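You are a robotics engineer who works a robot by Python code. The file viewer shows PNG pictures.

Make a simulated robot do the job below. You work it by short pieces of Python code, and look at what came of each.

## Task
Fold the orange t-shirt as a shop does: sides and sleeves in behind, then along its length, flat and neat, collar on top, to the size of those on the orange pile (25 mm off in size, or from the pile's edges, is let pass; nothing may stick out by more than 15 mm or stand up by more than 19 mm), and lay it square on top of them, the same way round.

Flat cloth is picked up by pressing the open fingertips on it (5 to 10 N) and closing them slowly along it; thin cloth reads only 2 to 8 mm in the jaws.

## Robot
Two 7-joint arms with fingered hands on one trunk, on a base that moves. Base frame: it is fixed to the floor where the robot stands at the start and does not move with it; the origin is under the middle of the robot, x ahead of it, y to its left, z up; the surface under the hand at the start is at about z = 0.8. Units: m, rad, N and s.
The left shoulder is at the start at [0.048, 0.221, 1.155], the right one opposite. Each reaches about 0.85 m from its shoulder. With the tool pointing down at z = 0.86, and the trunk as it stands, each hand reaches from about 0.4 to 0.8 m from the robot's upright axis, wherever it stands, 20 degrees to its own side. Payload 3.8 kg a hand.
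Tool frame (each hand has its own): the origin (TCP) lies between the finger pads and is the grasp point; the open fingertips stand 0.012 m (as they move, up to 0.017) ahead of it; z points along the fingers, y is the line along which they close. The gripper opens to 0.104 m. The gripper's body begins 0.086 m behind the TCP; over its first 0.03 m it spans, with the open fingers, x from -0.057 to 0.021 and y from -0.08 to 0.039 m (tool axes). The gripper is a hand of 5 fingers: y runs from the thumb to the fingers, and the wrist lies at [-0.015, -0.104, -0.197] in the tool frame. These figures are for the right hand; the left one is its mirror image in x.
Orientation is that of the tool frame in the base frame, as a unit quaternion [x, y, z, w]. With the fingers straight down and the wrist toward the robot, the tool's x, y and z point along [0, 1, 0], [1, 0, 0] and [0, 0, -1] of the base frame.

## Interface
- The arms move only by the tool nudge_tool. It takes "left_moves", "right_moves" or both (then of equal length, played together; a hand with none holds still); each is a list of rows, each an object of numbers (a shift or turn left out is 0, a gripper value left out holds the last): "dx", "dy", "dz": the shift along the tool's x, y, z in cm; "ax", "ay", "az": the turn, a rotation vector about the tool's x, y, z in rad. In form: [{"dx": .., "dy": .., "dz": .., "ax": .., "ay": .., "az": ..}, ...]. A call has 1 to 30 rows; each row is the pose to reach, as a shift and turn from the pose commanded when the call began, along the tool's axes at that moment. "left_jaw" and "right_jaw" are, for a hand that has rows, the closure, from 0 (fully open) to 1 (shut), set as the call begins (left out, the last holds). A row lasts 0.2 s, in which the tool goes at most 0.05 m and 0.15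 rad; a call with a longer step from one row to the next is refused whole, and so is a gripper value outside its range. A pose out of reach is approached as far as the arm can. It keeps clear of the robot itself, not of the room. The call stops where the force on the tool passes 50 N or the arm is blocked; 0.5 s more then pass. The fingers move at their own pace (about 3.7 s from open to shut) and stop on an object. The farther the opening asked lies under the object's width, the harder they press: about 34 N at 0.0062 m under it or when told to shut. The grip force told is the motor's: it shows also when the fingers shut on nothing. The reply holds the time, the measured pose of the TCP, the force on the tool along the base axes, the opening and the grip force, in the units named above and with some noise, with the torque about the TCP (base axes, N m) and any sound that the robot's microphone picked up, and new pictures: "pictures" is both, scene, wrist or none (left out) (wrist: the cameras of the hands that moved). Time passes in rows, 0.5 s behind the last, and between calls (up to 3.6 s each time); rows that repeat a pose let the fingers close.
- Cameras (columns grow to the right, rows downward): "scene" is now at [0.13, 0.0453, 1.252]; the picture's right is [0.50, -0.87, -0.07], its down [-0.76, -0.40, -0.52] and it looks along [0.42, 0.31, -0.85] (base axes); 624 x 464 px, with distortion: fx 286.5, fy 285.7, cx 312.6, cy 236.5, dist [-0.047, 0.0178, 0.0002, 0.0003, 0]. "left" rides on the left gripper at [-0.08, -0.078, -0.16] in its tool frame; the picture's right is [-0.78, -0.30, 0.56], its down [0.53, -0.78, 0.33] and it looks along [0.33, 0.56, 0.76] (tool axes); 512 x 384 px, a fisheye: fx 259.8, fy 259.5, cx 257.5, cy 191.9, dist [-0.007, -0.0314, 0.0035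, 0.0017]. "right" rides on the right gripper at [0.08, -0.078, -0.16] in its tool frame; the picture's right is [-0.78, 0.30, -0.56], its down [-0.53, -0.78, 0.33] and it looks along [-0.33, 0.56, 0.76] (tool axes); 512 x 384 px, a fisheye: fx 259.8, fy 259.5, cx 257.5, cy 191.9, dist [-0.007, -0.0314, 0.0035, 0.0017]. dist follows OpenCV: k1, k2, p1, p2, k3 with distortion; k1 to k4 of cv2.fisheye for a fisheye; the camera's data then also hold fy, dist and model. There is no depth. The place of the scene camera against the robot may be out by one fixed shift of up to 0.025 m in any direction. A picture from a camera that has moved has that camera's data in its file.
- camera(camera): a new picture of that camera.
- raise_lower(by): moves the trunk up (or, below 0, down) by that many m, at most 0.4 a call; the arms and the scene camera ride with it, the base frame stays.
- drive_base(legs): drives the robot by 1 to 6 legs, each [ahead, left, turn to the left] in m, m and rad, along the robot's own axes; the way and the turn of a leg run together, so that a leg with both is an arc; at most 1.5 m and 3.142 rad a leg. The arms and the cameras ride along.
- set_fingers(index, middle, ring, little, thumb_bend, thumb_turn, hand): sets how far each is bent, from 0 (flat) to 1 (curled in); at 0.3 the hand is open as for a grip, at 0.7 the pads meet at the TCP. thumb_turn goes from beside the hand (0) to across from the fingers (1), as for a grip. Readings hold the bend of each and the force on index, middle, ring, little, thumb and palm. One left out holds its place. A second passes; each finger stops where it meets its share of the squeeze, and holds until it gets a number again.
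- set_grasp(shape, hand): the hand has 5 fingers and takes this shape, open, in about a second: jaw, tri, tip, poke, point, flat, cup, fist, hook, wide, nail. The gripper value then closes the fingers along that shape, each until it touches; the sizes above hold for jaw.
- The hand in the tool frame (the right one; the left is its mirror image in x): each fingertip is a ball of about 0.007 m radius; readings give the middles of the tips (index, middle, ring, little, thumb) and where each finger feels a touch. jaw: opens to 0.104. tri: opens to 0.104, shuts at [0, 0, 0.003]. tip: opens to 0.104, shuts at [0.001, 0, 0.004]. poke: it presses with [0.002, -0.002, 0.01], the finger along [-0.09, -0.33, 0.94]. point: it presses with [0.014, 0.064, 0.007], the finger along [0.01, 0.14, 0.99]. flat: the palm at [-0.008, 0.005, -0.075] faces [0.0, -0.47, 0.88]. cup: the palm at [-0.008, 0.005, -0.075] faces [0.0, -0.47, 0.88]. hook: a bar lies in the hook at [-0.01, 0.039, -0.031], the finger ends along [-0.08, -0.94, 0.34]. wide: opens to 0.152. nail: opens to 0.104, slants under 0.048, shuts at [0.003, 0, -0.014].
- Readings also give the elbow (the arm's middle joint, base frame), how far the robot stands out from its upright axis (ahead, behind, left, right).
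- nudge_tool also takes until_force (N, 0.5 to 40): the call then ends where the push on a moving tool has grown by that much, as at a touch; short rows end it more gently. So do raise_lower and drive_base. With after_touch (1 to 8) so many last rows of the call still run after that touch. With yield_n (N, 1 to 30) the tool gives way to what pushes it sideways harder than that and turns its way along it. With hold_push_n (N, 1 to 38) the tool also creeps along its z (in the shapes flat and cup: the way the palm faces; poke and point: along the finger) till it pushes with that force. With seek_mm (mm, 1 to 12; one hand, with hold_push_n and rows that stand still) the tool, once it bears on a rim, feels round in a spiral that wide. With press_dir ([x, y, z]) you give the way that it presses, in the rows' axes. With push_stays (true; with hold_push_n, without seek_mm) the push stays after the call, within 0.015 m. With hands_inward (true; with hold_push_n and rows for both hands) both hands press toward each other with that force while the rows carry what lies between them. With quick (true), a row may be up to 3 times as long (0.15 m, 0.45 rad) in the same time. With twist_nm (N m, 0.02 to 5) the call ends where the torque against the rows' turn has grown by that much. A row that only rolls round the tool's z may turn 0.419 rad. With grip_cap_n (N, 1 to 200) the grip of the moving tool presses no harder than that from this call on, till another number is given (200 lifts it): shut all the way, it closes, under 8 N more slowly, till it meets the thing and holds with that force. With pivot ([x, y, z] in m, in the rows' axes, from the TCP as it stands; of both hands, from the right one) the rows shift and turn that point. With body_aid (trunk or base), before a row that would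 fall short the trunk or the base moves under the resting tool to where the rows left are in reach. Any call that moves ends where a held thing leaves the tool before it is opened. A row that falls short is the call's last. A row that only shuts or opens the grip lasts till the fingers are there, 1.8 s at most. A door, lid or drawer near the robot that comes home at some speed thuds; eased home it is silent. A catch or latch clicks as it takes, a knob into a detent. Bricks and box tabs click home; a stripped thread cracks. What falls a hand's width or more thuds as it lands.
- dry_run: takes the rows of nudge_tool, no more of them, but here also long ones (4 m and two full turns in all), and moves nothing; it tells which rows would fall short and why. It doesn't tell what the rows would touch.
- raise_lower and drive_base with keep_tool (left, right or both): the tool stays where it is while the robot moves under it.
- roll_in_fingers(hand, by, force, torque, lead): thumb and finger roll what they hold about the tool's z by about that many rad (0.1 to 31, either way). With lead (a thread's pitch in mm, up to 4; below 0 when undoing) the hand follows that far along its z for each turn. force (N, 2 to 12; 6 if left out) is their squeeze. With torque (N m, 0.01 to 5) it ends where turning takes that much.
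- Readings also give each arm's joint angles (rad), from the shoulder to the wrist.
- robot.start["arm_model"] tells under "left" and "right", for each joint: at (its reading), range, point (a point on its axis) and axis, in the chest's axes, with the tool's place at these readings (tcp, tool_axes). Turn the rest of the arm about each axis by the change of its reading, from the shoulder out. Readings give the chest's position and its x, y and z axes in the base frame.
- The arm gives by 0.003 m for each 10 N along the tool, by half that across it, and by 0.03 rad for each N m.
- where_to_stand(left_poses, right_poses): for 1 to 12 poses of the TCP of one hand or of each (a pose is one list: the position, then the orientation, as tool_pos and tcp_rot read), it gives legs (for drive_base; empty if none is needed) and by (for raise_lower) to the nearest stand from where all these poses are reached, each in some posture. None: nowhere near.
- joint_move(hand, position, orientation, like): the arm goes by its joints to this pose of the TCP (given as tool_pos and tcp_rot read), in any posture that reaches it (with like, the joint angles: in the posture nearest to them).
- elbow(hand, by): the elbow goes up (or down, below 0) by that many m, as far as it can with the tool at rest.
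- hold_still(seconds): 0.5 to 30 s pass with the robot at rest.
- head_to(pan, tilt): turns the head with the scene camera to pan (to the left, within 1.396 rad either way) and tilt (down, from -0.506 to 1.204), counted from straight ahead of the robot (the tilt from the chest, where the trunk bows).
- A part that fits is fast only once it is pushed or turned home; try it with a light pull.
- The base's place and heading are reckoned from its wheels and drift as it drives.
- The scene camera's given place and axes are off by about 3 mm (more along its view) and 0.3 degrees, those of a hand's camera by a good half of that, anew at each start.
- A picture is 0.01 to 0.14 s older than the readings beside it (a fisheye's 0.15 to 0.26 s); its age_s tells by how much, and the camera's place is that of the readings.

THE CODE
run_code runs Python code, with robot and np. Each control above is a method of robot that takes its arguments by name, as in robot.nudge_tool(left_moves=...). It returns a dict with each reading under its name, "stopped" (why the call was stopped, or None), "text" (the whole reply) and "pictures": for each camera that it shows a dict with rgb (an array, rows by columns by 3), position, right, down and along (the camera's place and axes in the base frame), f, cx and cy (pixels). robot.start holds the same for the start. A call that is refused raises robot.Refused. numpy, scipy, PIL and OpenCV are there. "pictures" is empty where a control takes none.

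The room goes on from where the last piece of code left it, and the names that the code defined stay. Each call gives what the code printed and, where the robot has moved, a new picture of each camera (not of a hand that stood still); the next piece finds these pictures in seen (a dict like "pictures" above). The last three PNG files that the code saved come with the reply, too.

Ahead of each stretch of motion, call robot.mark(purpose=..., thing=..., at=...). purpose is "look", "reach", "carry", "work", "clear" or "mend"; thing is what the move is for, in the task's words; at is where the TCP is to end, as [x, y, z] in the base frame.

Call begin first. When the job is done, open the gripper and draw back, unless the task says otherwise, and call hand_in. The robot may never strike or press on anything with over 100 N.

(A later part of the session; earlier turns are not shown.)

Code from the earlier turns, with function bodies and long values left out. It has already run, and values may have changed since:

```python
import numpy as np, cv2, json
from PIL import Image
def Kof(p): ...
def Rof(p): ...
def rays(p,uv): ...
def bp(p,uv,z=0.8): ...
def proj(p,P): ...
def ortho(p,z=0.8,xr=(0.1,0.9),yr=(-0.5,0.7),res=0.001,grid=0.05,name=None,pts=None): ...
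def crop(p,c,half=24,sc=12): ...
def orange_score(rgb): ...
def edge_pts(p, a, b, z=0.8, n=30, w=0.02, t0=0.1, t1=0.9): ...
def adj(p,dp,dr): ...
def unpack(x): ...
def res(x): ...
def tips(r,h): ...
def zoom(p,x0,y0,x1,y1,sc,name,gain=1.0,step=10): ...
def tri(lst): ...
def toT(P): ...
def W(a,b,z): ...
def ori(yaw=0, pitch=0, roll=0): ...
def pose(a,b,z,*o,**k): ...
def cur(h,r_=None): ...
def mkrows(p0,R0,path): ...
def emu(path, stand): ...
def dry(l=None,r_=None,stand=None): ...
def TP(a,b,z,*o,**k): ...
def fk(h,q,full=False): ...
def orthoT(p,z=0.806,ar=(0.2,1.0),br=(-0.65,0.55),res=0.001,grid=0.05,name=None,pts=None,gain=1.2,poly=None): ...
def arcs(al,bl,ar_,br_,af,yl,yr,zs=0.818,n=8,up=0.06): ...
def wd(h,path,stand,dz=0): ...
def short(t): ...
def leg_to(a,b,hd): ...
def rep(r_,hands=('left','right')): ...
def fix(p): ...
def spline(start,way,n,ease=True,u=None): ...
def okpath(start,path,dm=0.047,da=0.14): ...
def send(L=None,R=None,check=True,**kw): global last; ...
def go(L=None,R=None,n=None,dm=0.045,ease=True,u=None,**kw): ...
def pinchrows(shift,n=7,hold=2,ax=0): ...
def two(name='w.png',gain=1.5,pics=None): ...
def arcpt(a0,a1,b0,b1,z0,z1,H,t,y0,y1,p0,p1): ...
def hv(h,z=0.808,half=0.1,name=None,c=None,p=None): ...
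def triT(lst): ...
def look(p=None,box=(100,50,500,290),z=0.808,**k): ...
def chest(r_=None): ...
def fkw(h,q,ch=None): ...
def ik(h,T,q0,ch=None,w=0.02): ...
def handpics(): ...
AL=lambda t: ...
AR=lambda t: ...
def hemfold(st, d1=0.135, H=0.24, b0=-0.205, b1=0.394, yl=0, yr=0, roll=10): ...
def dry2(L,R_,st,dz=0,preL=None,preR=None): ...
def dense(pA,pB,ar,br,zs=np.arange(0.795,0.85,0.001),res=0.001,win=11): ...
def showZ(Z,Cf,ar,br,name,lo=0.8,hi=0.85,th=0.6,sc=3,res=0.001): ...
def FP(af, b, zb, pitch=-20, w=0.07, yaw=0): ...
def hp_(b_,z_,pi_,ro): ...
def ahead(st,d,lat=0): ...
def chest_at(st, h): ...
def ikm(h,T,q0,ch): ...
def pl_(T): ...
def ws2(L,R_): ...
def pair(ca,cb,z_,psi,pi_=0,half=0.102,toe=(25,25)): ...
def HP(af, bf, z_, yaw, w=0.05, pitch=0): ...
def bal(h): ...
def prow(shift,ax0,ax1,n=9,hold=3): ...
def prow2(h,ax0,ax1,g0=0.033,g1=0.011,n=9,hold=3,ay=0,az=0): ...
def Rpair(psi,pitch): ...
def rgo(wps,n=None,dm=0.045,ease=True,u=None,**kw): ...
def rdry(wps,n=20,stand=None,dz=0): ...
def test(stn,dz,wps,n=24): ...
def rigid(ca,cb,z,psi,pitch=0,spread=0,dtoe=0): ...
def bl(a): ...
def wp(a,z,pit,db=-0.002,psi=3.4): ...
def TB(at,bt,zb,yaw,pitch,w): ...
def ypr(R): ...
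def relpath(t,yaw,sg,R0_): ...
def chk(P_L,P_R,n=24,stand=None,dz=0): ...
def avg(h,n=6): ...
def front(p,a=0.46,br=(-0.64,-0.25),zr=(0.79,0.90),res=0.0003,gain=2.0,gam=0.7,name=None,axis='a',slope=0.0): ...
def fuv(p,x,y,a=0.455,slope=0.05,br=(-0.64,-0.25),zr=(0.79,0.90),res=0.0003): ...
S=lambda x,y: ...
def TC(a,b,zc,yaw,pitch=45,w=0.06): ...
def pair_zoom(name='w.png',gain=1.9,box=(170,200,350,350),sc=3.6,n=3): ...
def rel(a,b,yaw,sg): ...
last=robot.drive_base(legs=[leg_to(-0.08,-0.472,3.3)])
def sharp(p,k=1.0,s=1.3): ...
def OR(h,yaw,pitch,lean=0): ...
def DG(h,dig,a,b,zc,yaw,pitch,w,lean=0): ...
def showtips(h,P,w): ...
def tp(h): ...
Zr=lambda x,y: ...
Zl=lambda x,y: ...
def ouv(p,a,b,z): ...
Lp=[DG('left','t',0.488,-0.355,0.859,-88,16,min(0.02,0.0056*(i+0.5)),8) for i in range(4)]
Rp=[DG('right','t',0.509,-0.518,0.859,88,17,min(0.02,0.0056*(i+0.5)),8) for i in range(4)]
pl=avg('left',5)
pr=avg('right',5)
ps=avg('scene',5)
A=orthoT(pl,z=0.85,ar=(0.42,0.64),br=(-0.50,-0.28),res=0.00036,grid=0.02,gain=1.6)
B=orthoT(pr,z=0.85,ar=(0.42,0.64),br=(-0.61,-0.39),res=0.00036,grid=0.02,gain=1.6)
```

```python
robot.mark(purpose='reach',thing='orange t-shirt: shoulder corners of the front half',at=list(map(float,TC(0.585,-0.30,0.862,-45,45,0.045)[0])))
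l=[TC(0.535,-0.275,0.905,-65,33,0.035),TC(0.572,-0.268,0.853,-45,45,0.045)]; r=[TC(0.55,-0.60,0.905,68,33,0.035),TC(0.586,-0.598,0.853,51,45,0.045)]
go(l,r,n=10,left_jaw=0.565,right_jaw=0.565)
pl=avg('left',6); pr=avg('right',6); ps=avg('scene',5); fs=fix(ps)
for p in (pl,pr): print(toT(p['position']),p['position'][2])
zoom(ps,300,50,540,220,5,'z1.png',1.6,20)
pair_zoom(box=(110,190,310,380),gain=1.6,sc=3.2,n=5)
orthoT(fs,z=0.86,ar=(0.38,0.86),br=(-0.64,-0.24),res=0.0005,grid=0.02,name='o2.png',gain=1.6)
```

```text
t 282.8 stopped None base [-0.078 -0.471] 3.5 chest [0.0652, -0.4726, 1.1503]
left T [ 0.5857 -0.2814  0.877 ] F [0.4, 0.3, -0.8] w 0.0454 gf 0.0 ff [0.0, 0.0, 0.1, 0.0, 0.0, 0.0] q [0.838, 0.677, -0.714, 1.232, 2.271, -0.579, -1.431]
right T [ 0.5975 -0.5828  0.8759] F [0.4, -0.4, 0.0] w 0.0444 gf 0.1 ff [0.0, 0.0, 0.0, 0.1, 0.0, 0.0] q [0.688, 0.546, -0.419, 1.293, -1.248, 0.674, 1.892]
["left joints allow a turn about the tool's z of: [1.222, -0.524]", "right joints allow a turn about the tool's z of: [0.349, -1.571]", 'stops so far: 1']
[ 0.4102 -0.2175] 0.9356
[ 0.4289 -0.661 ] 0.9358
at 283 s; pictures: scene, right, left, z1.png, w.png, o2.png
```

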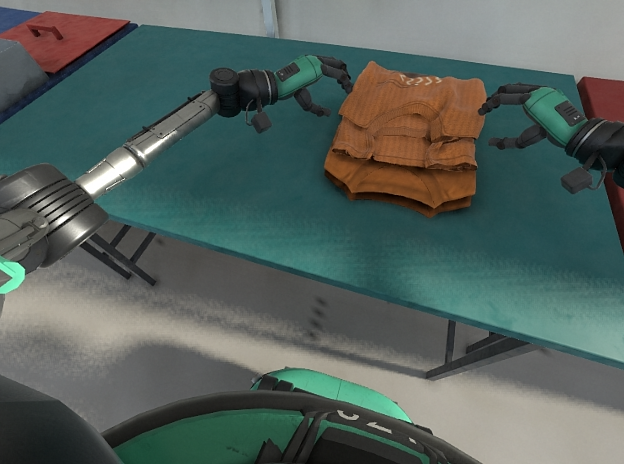

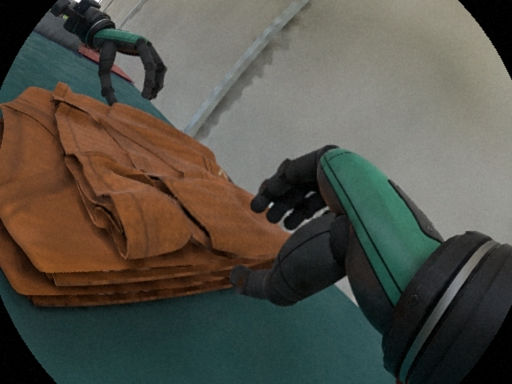

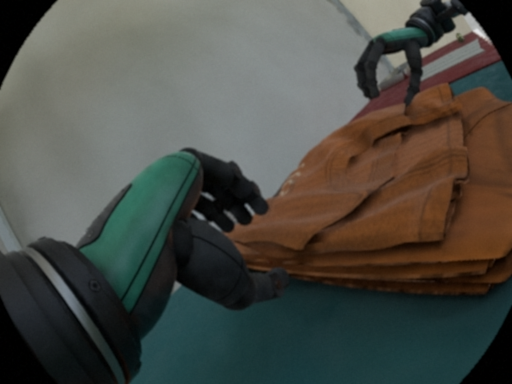

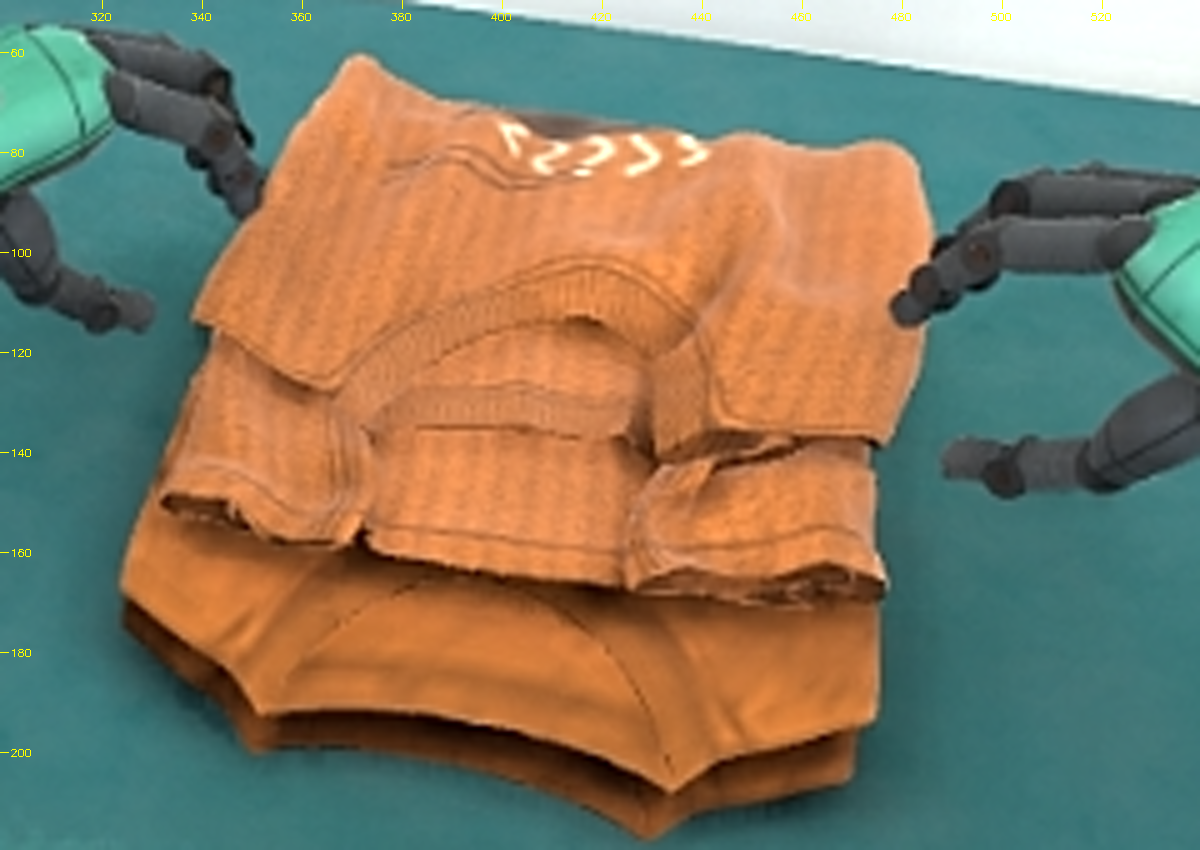

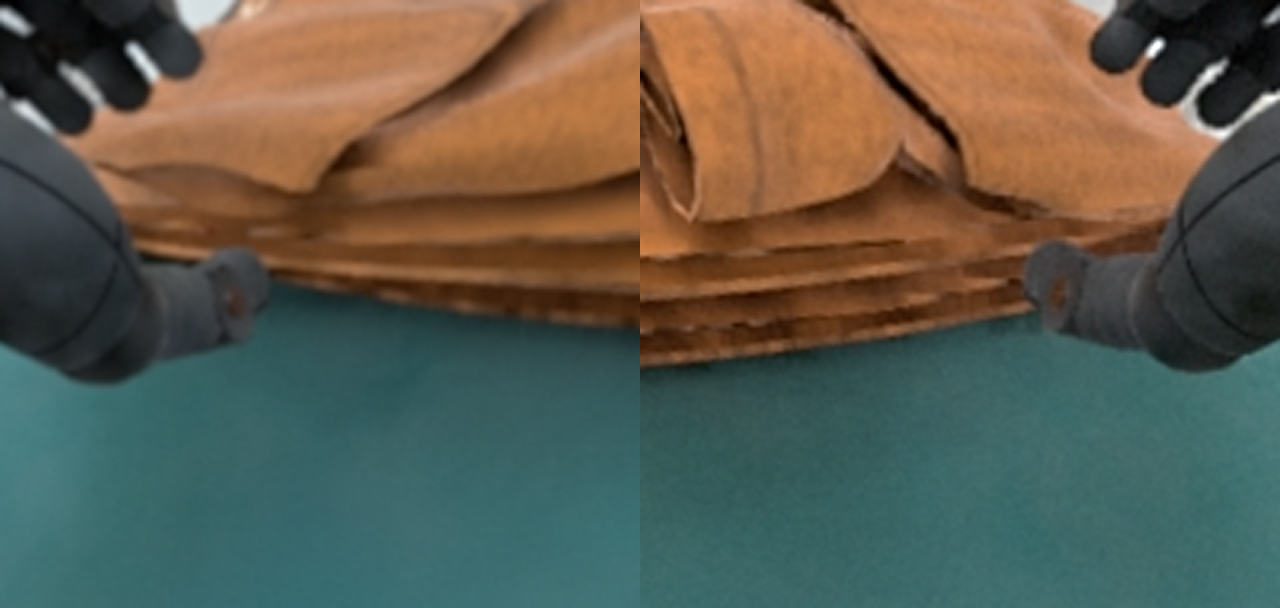

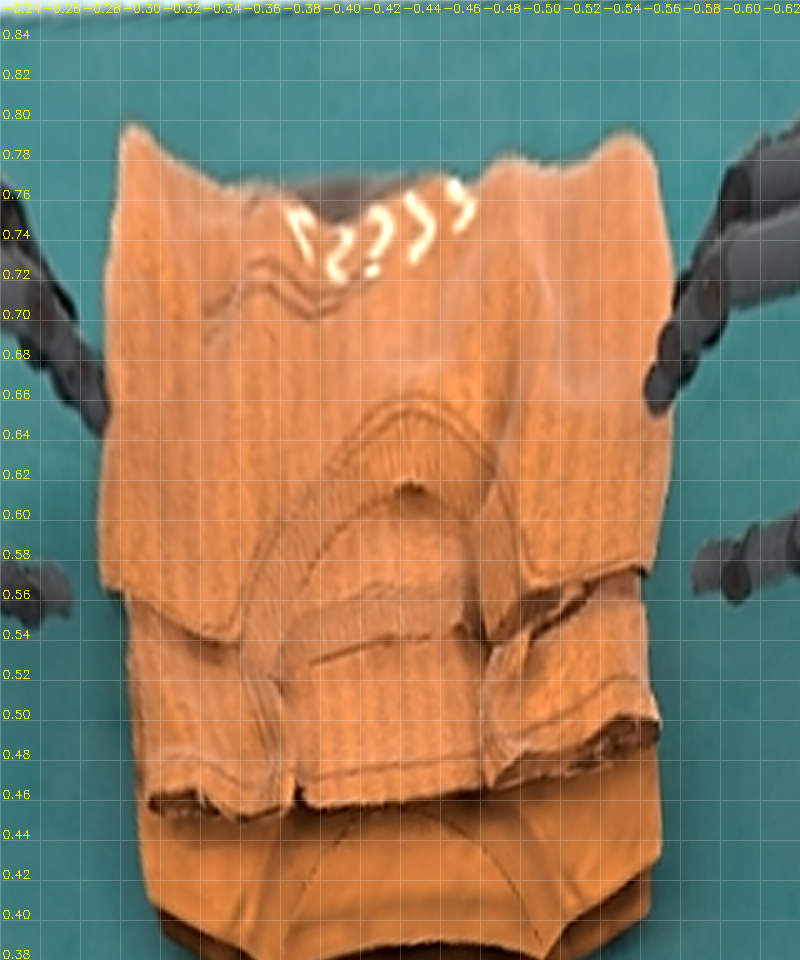

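```python
S=lambda x,y:(300+(x+0.5)/5-0.5,50+(y+0.5)/5-0.5)
Zl=lambda x,y:(205+(x+0.5)/3.2-0.5,190+(y+0.5)/3.2-0.5)
Zr=lambda x,y:(110+(x-640+0.5)/3.2-0.5,190+(y+0.5)/3.2-0.5)
print('shL',triT([(fs,S(192,321)),(pl,Zl(313,190))]))
print('shR',triT([(fs,S(888,443)),(pr,Zr(965,187))]))
print('hemR fold',triT([(fs,S(885,585)),(pr,Zr(690,215))]))
print('pile shL',triT([(fs,S(121,583)),(pl,(510,258))]))
Image.fromarray(np.vstack([front(sharp(pl,0.7),-0.297,br=(0.42,0.74),zr=(0.80,0.91),axis='b',res=0.00025,gain=1.7),front(sharp(pr,0.7),-0.568,br=(0.42,0.74),zr=(0.80,0.91),axis='b',res=0.00025,gain=1.7)])).save('f1.png')
```

```text
shL (array([ 0.566 , -0.2918,  0.8587]), [0.0009, 0.0009])
shR (array([ 0.5816, -0.5674,  0.8546]), [0.0012, 0.0012])
hemR fold (array([ 0.5077, -0.5734,  0.8485]), [0.0023, 0.0023])
pile shL (array([ 0.4305, -0.3053,  0.8369]), [0.0034, 0.0034])
at 283 s; pictures: f1.png
```

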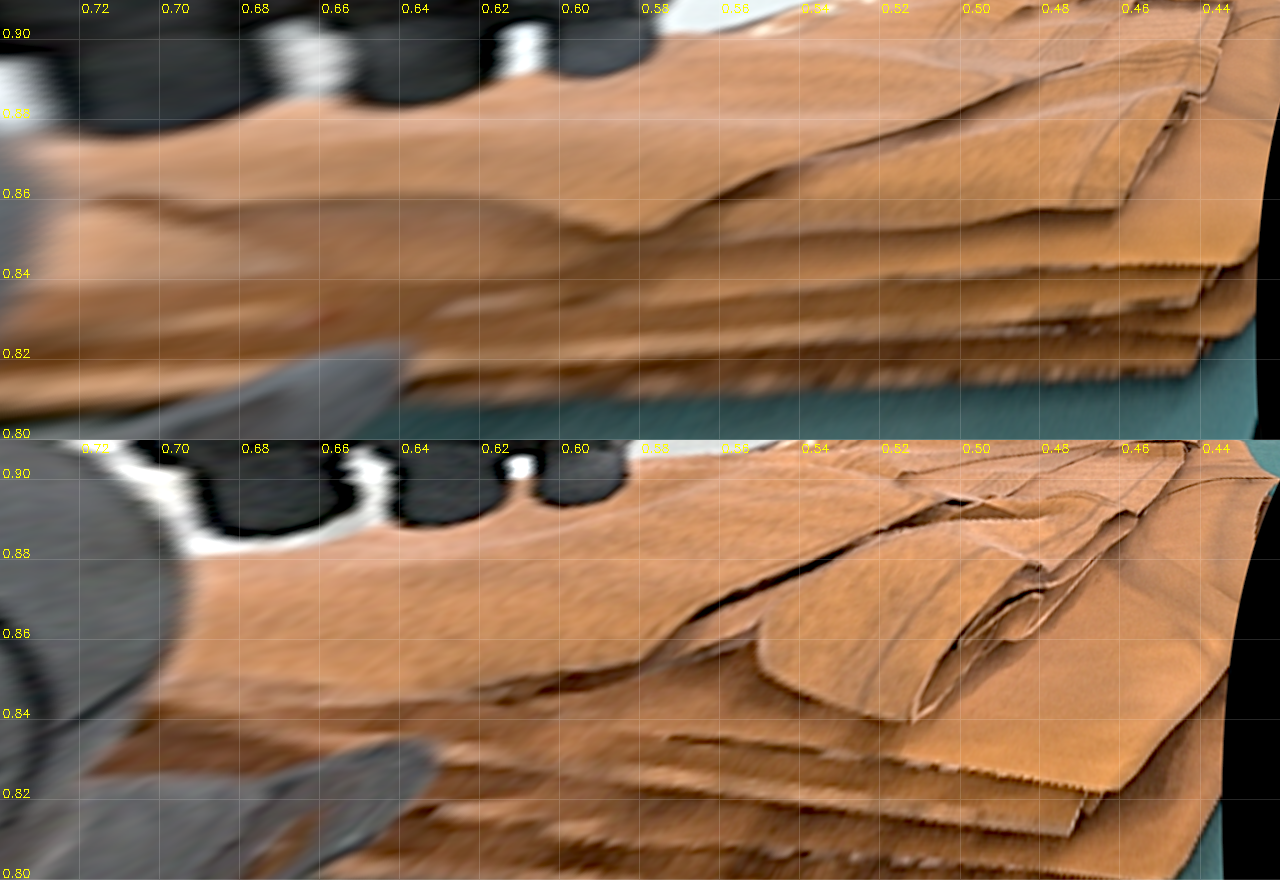

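```python
LP=[(0.578,-0.274,0.851),(0.584,-0.283,0.8495),(0.588,-0.291,0.849),(0.590,-0.298,0.8495),(0.591,-0.304,0.852),(0.591,-0.310,0.859),(0.591,-0.315,0.867),(0.591,-0.320,0.875),(0.591,-0.323,0.880),(0.591,-0.324,0.882)]
RP=[(0.592,-0.590,0.850),(0.598,-0.581,0.848),(0.602,-0.572,0.848),(0.604,-0.564,0.8485),(0.605,-0.557,0.851),(0.605,-0.551,0.858),(0.605,-0.545,0.866),(0.605,-0.540,0.874),(0.605,-0.537,0.879),(0.605,-0.536,0.881)]
send([TC(*p,-45,45,0.045) for p in LP],[TC(*p,51,45,0.045) for p in RP])
pair_zoom(box=(110,190,310,380),gain=1.6,sc=3.2,n=5)
ps=avg('scene',4); zoom(ps,300,50,540,220,5,'z1.png',1.6,20)
```

```text
t 285.1 stopped None base [-0.078 -0.471] 3.5 chest [0.0655, -0.4724, 1.1502]
left T [ 0.6052 -0.3374  0.9049] F [0.2, 0.2, -1.1] w 0.0456 gf 0.0 ff [0.0, 0.1, 0.1, 0.0, 0.1, 0.0] q [0.96, 0.62, -0.846, 1.253, 2.192, -0.456, -1.274]
right T [ 0.6171 -0.521   0.9045] F [0.2, -0.4, -0.1] w 0.0444 gf 0.1 ff [0.0, 0.0, 0.1, 0.0, 0.1, 0.0] q [0.815, 0.471, -0.543, 1.267, -1.346, 0.581, 2.026]
["left joints allow a turn about the tool's z of: [1.047, -0.349]", "right joints allow a turn about the tool's z of: [0.175, -1.222]", 'stops so far: 1']
at 285 s; pictures: scene, right, left, w.png, z1.png
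```

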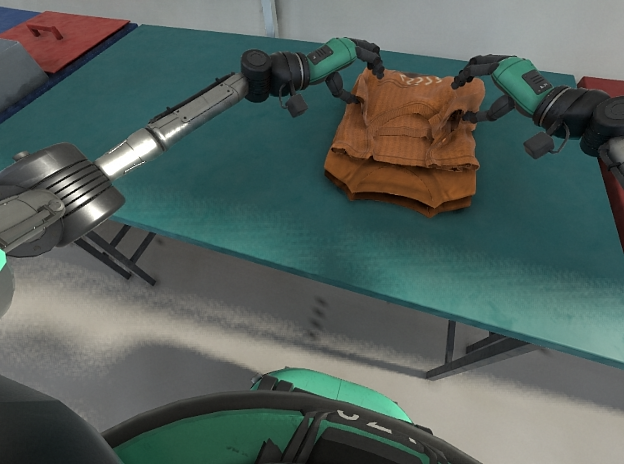

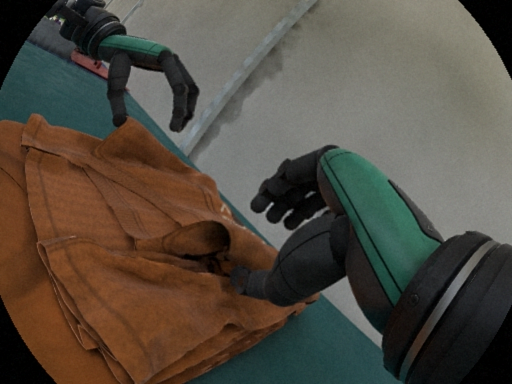

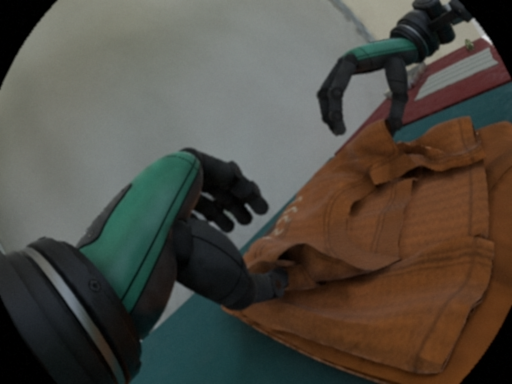

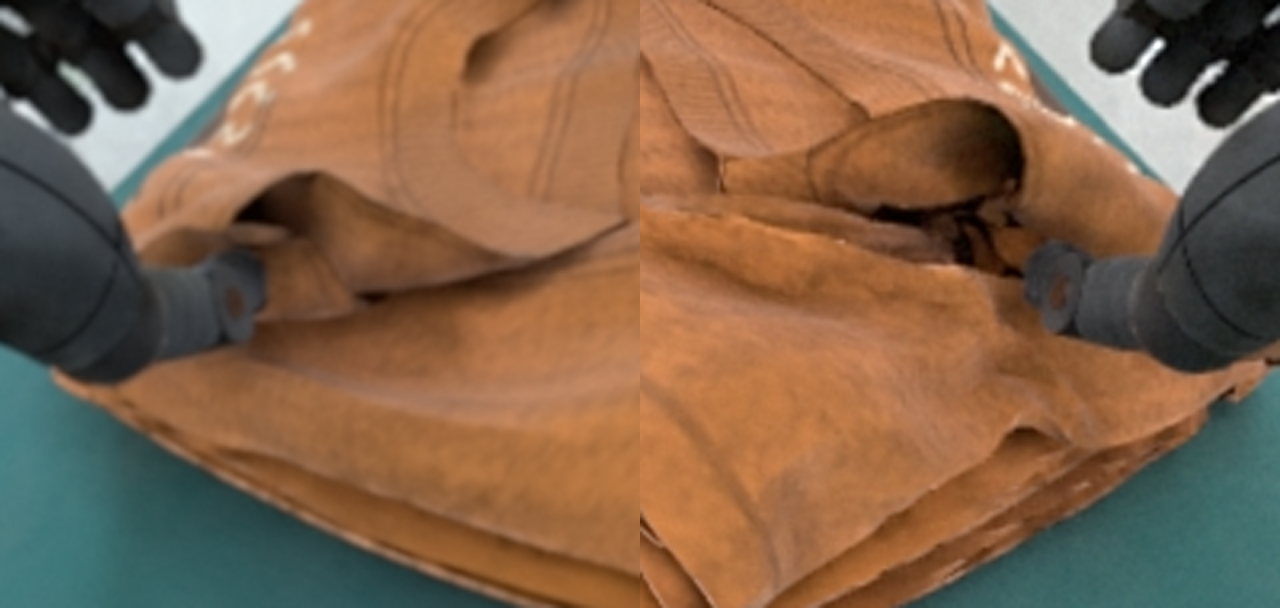

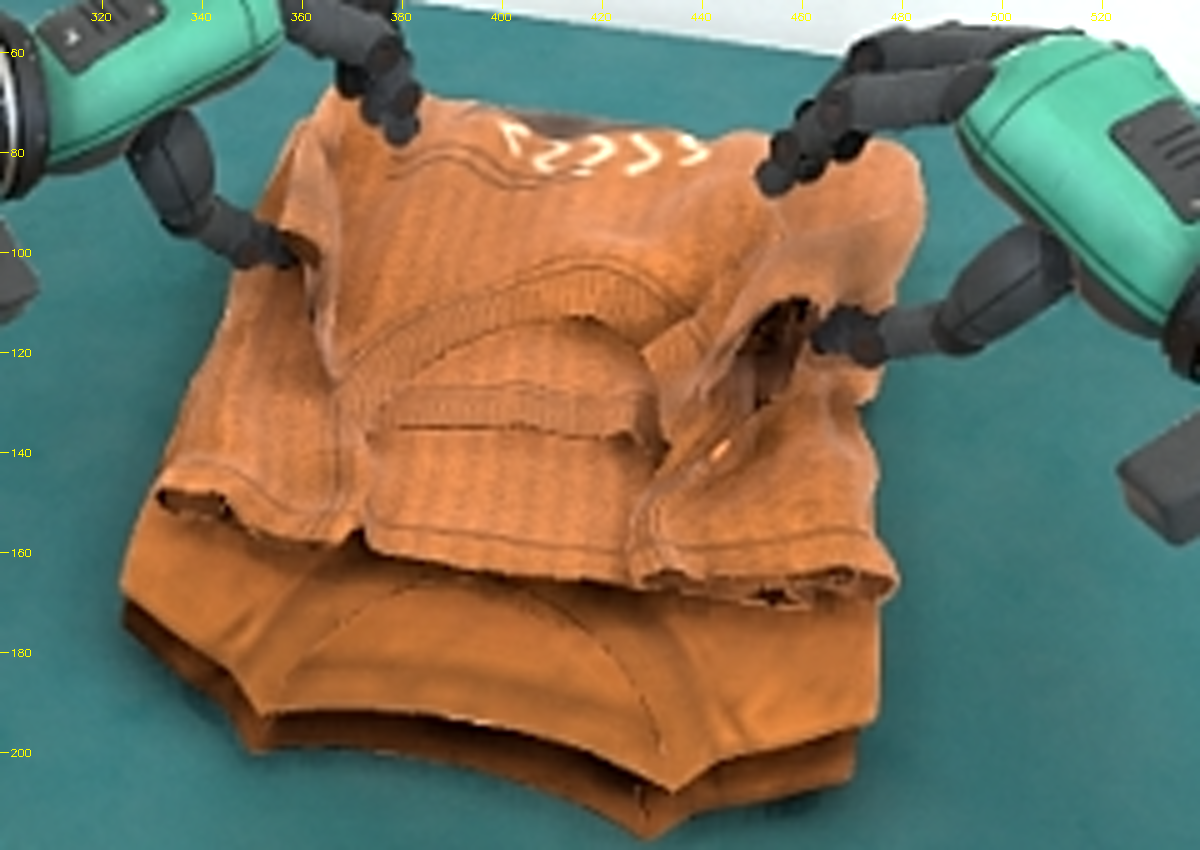

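```python
import inspect
pair_zoom(name='w.png',box=(110,190,310,380),gain=1.6,sc=3.2,n=5)
ps=avg('scene',6)
zoom(ps,300,50,540,220,5,'s.png',gain=1.2)
pl=avg('left',5); pr=avg('right',5)
Image.fromarray(np.hstack([np.clip(pl['rgb']*1.5,0,255),np.clip(pr['rgb']*1.5,0,255)]).astype(np.uint8)).resize((1536,576)).save('f.png')
```

```text
at 285 s; pictures: w.png, s.png, f.png
```

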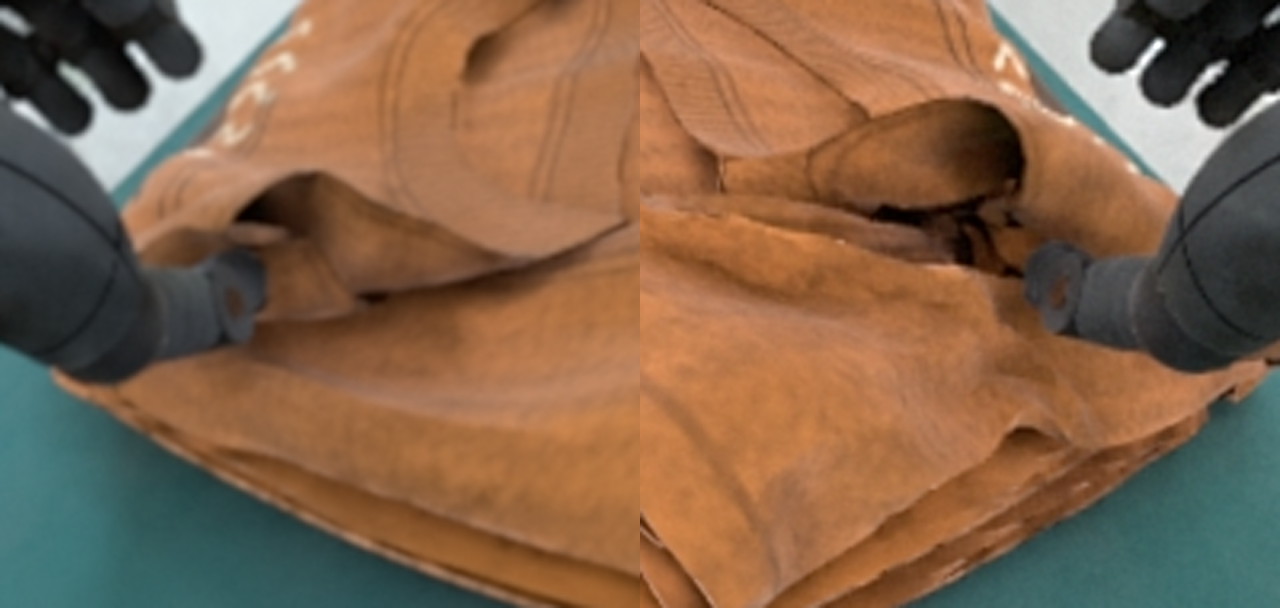

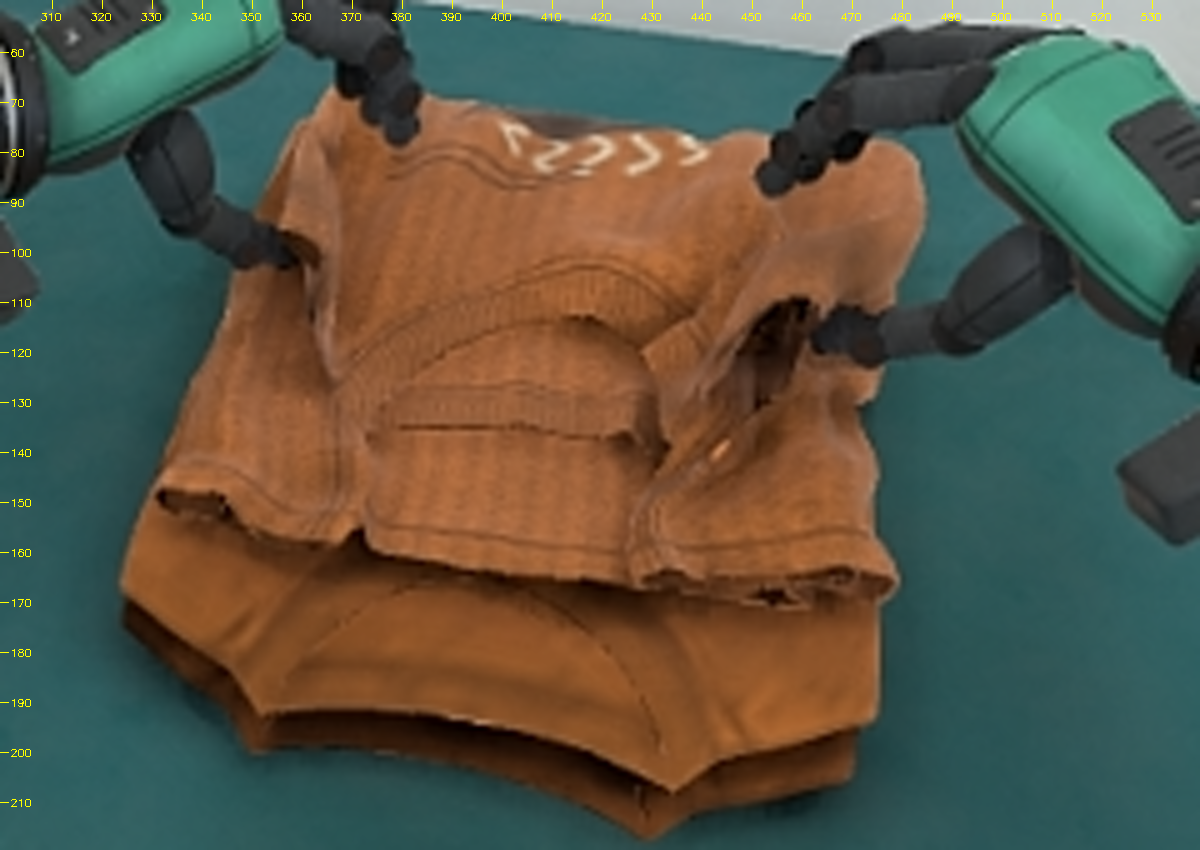

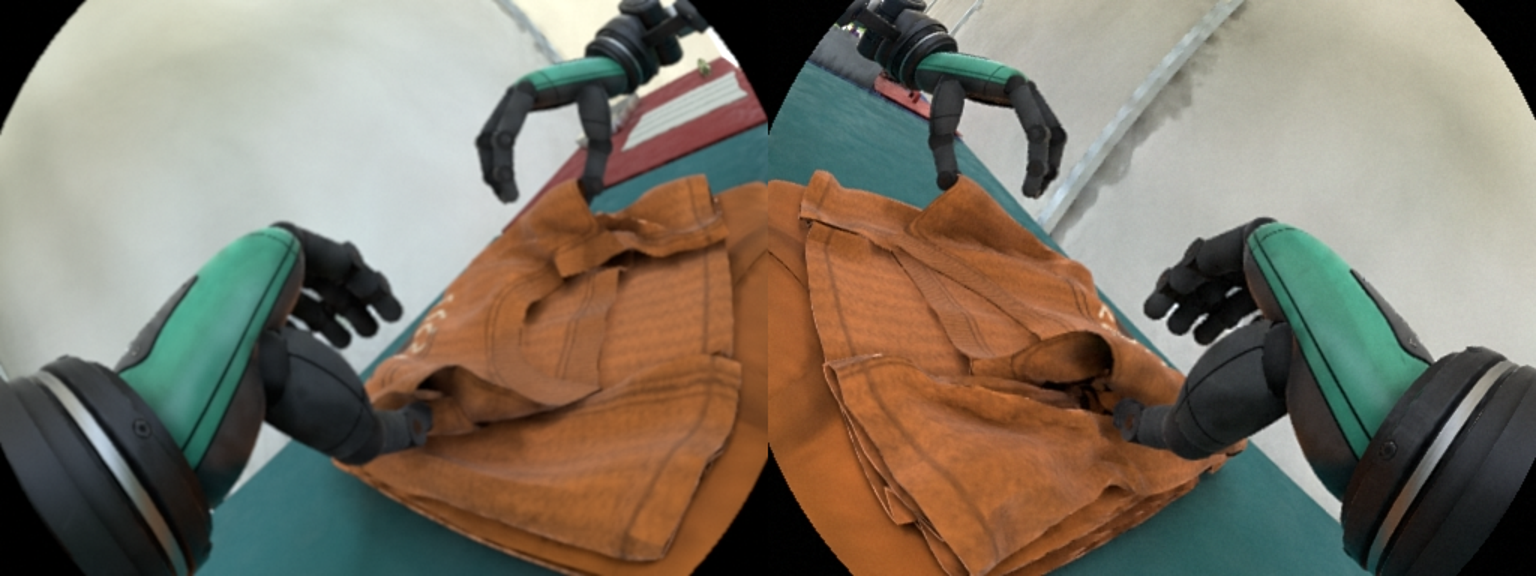

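```python
psf=fix(ps)
zoom(pr,90,90,190,160,10,'a.png',gain=1.6,step=5)
zoom(pl,330,90,430,190,9,'b.png',gain=1.6,step=5)
print('L',triT([(pl,(303.4,243.8)),(pr,(128,117))]))
print('R',triT([(pr,(213.1,221.3)),(pl,(377,120))]))
print('R',triT([(pr,(213.1,221.3)),(psf,(458,109))]))
tp('left');tp('right')
for h,p in (('left',pl),('right',pr)):
    print(h,toT(p['position']),p['position'][2])
    T=tips(last,h)
    for q,n in ((pl,'pl'),(pr,'pr'),(psf,'ps')):
        print(n,'thumb',proj(q,T[4]),'index',proj(q,T[0]))
```

```text
L (array([ 0.567 , -0.3418,  0.9033]), [0.0052, 0.0052])
R (array([ 0.5814, -0.5065,  0.9104]), [0.0043, 0.0043])
R (array([ 0.5739, -0.5115,  0.9103]), [0.0012, 0.0012])
left index [ 0.6175 -0.3578  0.9227] mid [ 0.6303 -0.346   0.9227] thumb [ 0.5914 -0.3242  0.8818]
right index [ 0.6274 -0.4989  0.9228] mid [ 0.6404 -0.5099  0.9222] thumb [ 0.605  -0.5371  0.8803]
left [ 0.4295 -0.2743] 0.9643
pl thumb [[279.6181 276.6519]] index [[261.6966 207.0747]]
pr thumb [[127.3449 137.4498]] index [[172.3745 128.2164]]
ps thumb [[357.4374  99.7934]] index [[379.7624  76.0283]]
right [ 0.4481 -0.6   ] 0.9628
pl thumb [[387.6167 139.6623]] index [[341.8578 130.0402]]
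pr thumb [[238.7442 280.437 ]] index [[256.293  207.3497]]
ps thumb [[467.0202 116.8003]] index [[455.83    85.7213]]
at 285 s; pictures: a.png, b.png
```

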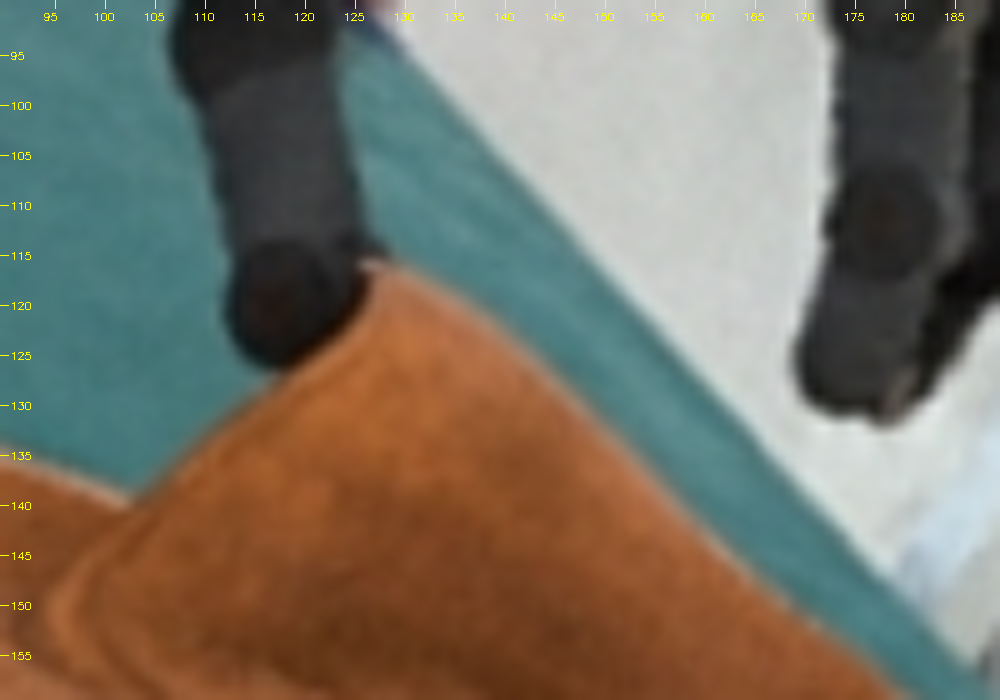

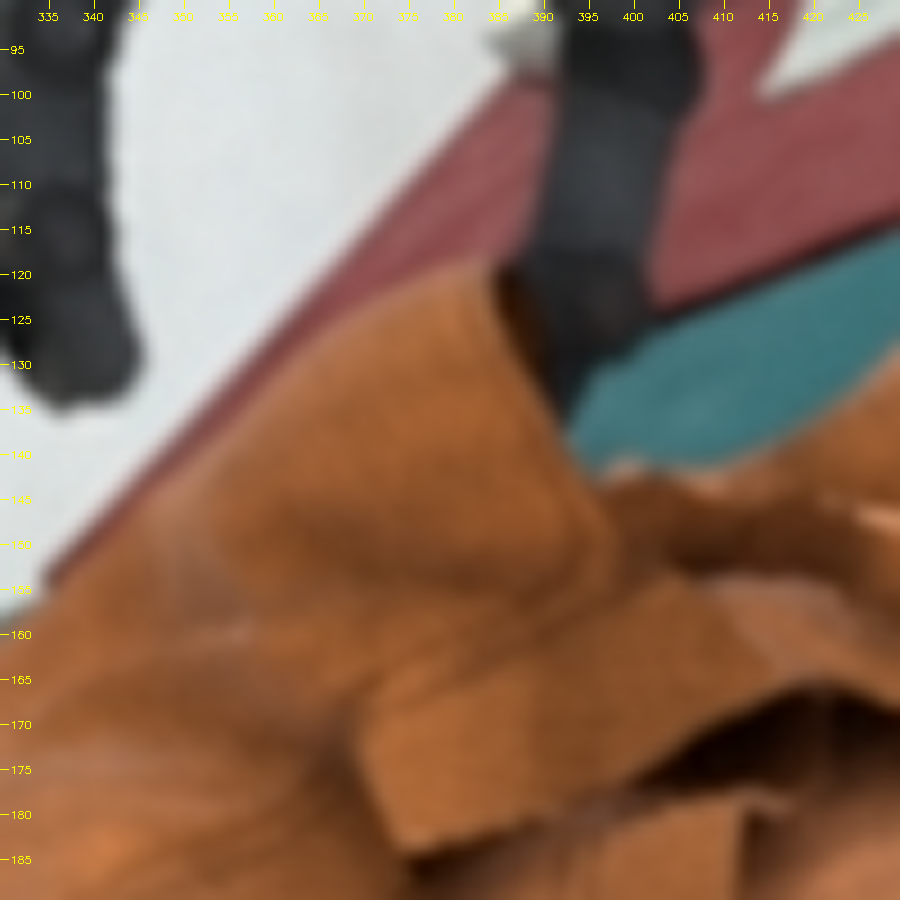

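```python
def raydraw(pA,uvs,pB,box,sc,name,zs_=np.arange(0.86,0.921,0.01),gain=1.5):
    x0,y0,x1,y1=box
    im=cv2.resize(pB['rgb'][y0:y1,x0:x1],None,fx=sc,fy=sc,interpolation=cv2.INTER_CUBIC)
    im=np.clip(im*gain,0,255).astype(np.uint8).copy()
    cols=[(255,255,0),(0,255,255),(0,255,0),(255,0,255),(255,255,255),(100,100,255)]
    for k,uv in enumerate(uvs):
        pts=[]
        for z in zs_:
            X=np.array(bp(pA,uv,z)).reshape(-1)[:3]; q=np.array(proj(pB,X)).reshape(-1)
            c=(int((q[0]-x0+.5)*sc),int((q[1]-y0+.5)*sc)); pts.append(c)
            cv2.circle(im,c,2,cols[k%6],-1); cv2.putText(im,'%d'%round((z-0.8)*1000),(c[0]+3,c[1]-3),0,0.35,cols[k%6],1)
        cv2.polylines(im,[np.array(pts)],False,cols[k%6],1)
    Image.fromarray(im).save(name)
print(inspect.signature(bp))
Lr=[(205+x/3.2,190+y/3.2) for x,y in [(235,215),(275,180),(315,172),(370,195),(440,240),(520,258)]]
Rr=[(110+(x-640)/3.2,190+y/3.2) for x,y in [(1020,200),(1015,130),(970,100),(880,118),(810,150),(730,155)]]
raydraw(pl,Lr,psf,(335,65,395,140),12,'a.png',gain=1.2)
raydraw(pr,Rr,psf,(420,80,490,150),12,'b.png',gain=1.2)
raydraw(pl,Lr,pr,(70,95,160,175),10,'c.png')
```

```text
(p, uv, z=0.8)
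at 285 s; pictures: a.png, b.png, c.png
```

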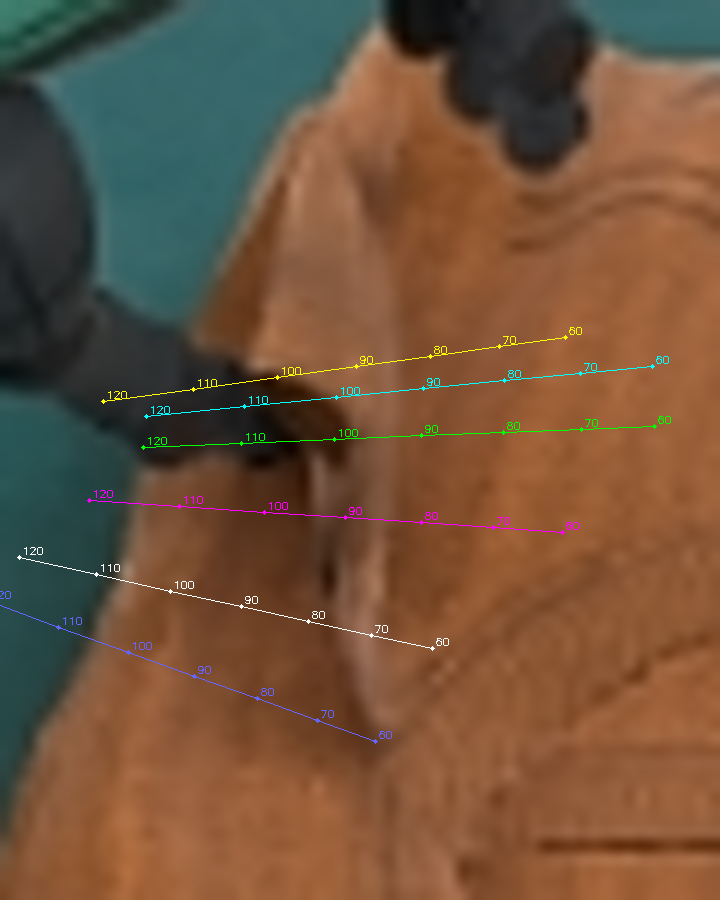

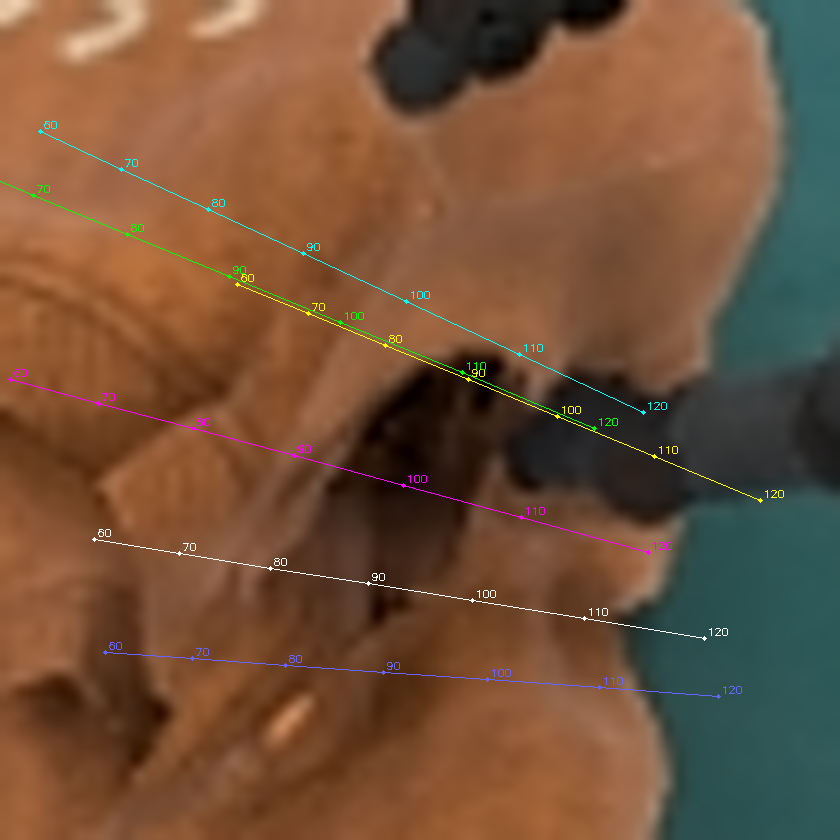

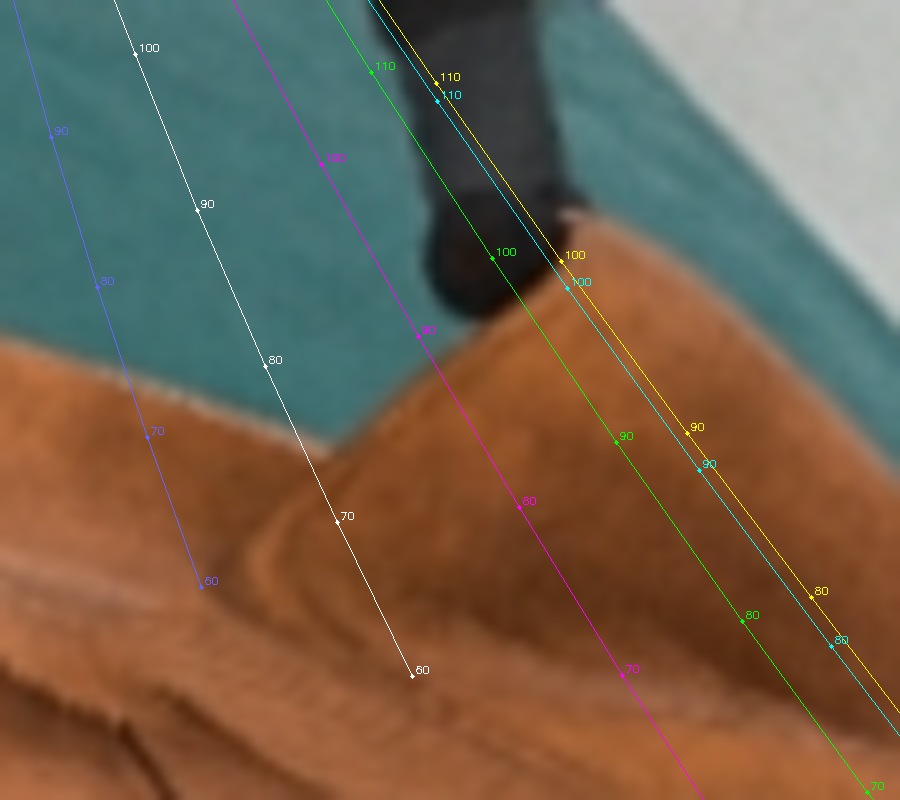

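```python
for uv,z in zip(Lr,[0.902,0.902,0.898,0.888,0.874,0.860]):
    X=np.array(bp(pl,uv,z)).reshape(-1)[:3]; print('L',np.round(toT(X),4),z)
for uv,z in zip(Rr,[0.893,0.910,0.908,0.893,0.880,0.863]):
    X=np.array(bp(pr,uv,z)).reshape(-1)[:3]; print('R',np.round(toT(X),4),z)
zs=np.arange(0.835,0.92,0.001)
ar=(0.44,0.72); br=(-0.62,-0.26)
Z,Cf=dense(pl,psf,ar,br,zs=zs,win=11); showZ(Z,Cf,ar,br,'a.png',lo=0.84,hi=0.915,th=0.55)
Z2,Cf2=dense(pr,psf,ar,br,zs=zs,win=11); showZ(Z2,Cf2,ar,br,'b.png',lo=0.84,hi=0.915,th=0.55)
orthoT(psf,z=0.87,ar=(0.38,0.82),br=(-0.64,-0.24),res=0.0005,grid=0.02,name='c.png',gain=1.2)
```

```text
L [ 0.5714 -0.3255] 0.902
L [ 0.569  -0.3358] 0.902
L [ 0.5662 -0.3425] 0.898
L [ 0.5607 -0.3464] 0.888
L [ 0.5512 -0.3481] 0.874
L [ 0.5434 -0.3566] 0.86
R [ 0.5962 -0.5214] 0.893
R [ 0.579  -0.5201] 0.91
R [ 0.5764 -0.5091] 0.908
R [ 0.569  -0.4988] 0.893
R [ 0.5599 -0.4958] 0.88
R [ 0.5555 -0.4802] 0.863
at 285 s; pictures: a.png, b.png, c.png
```

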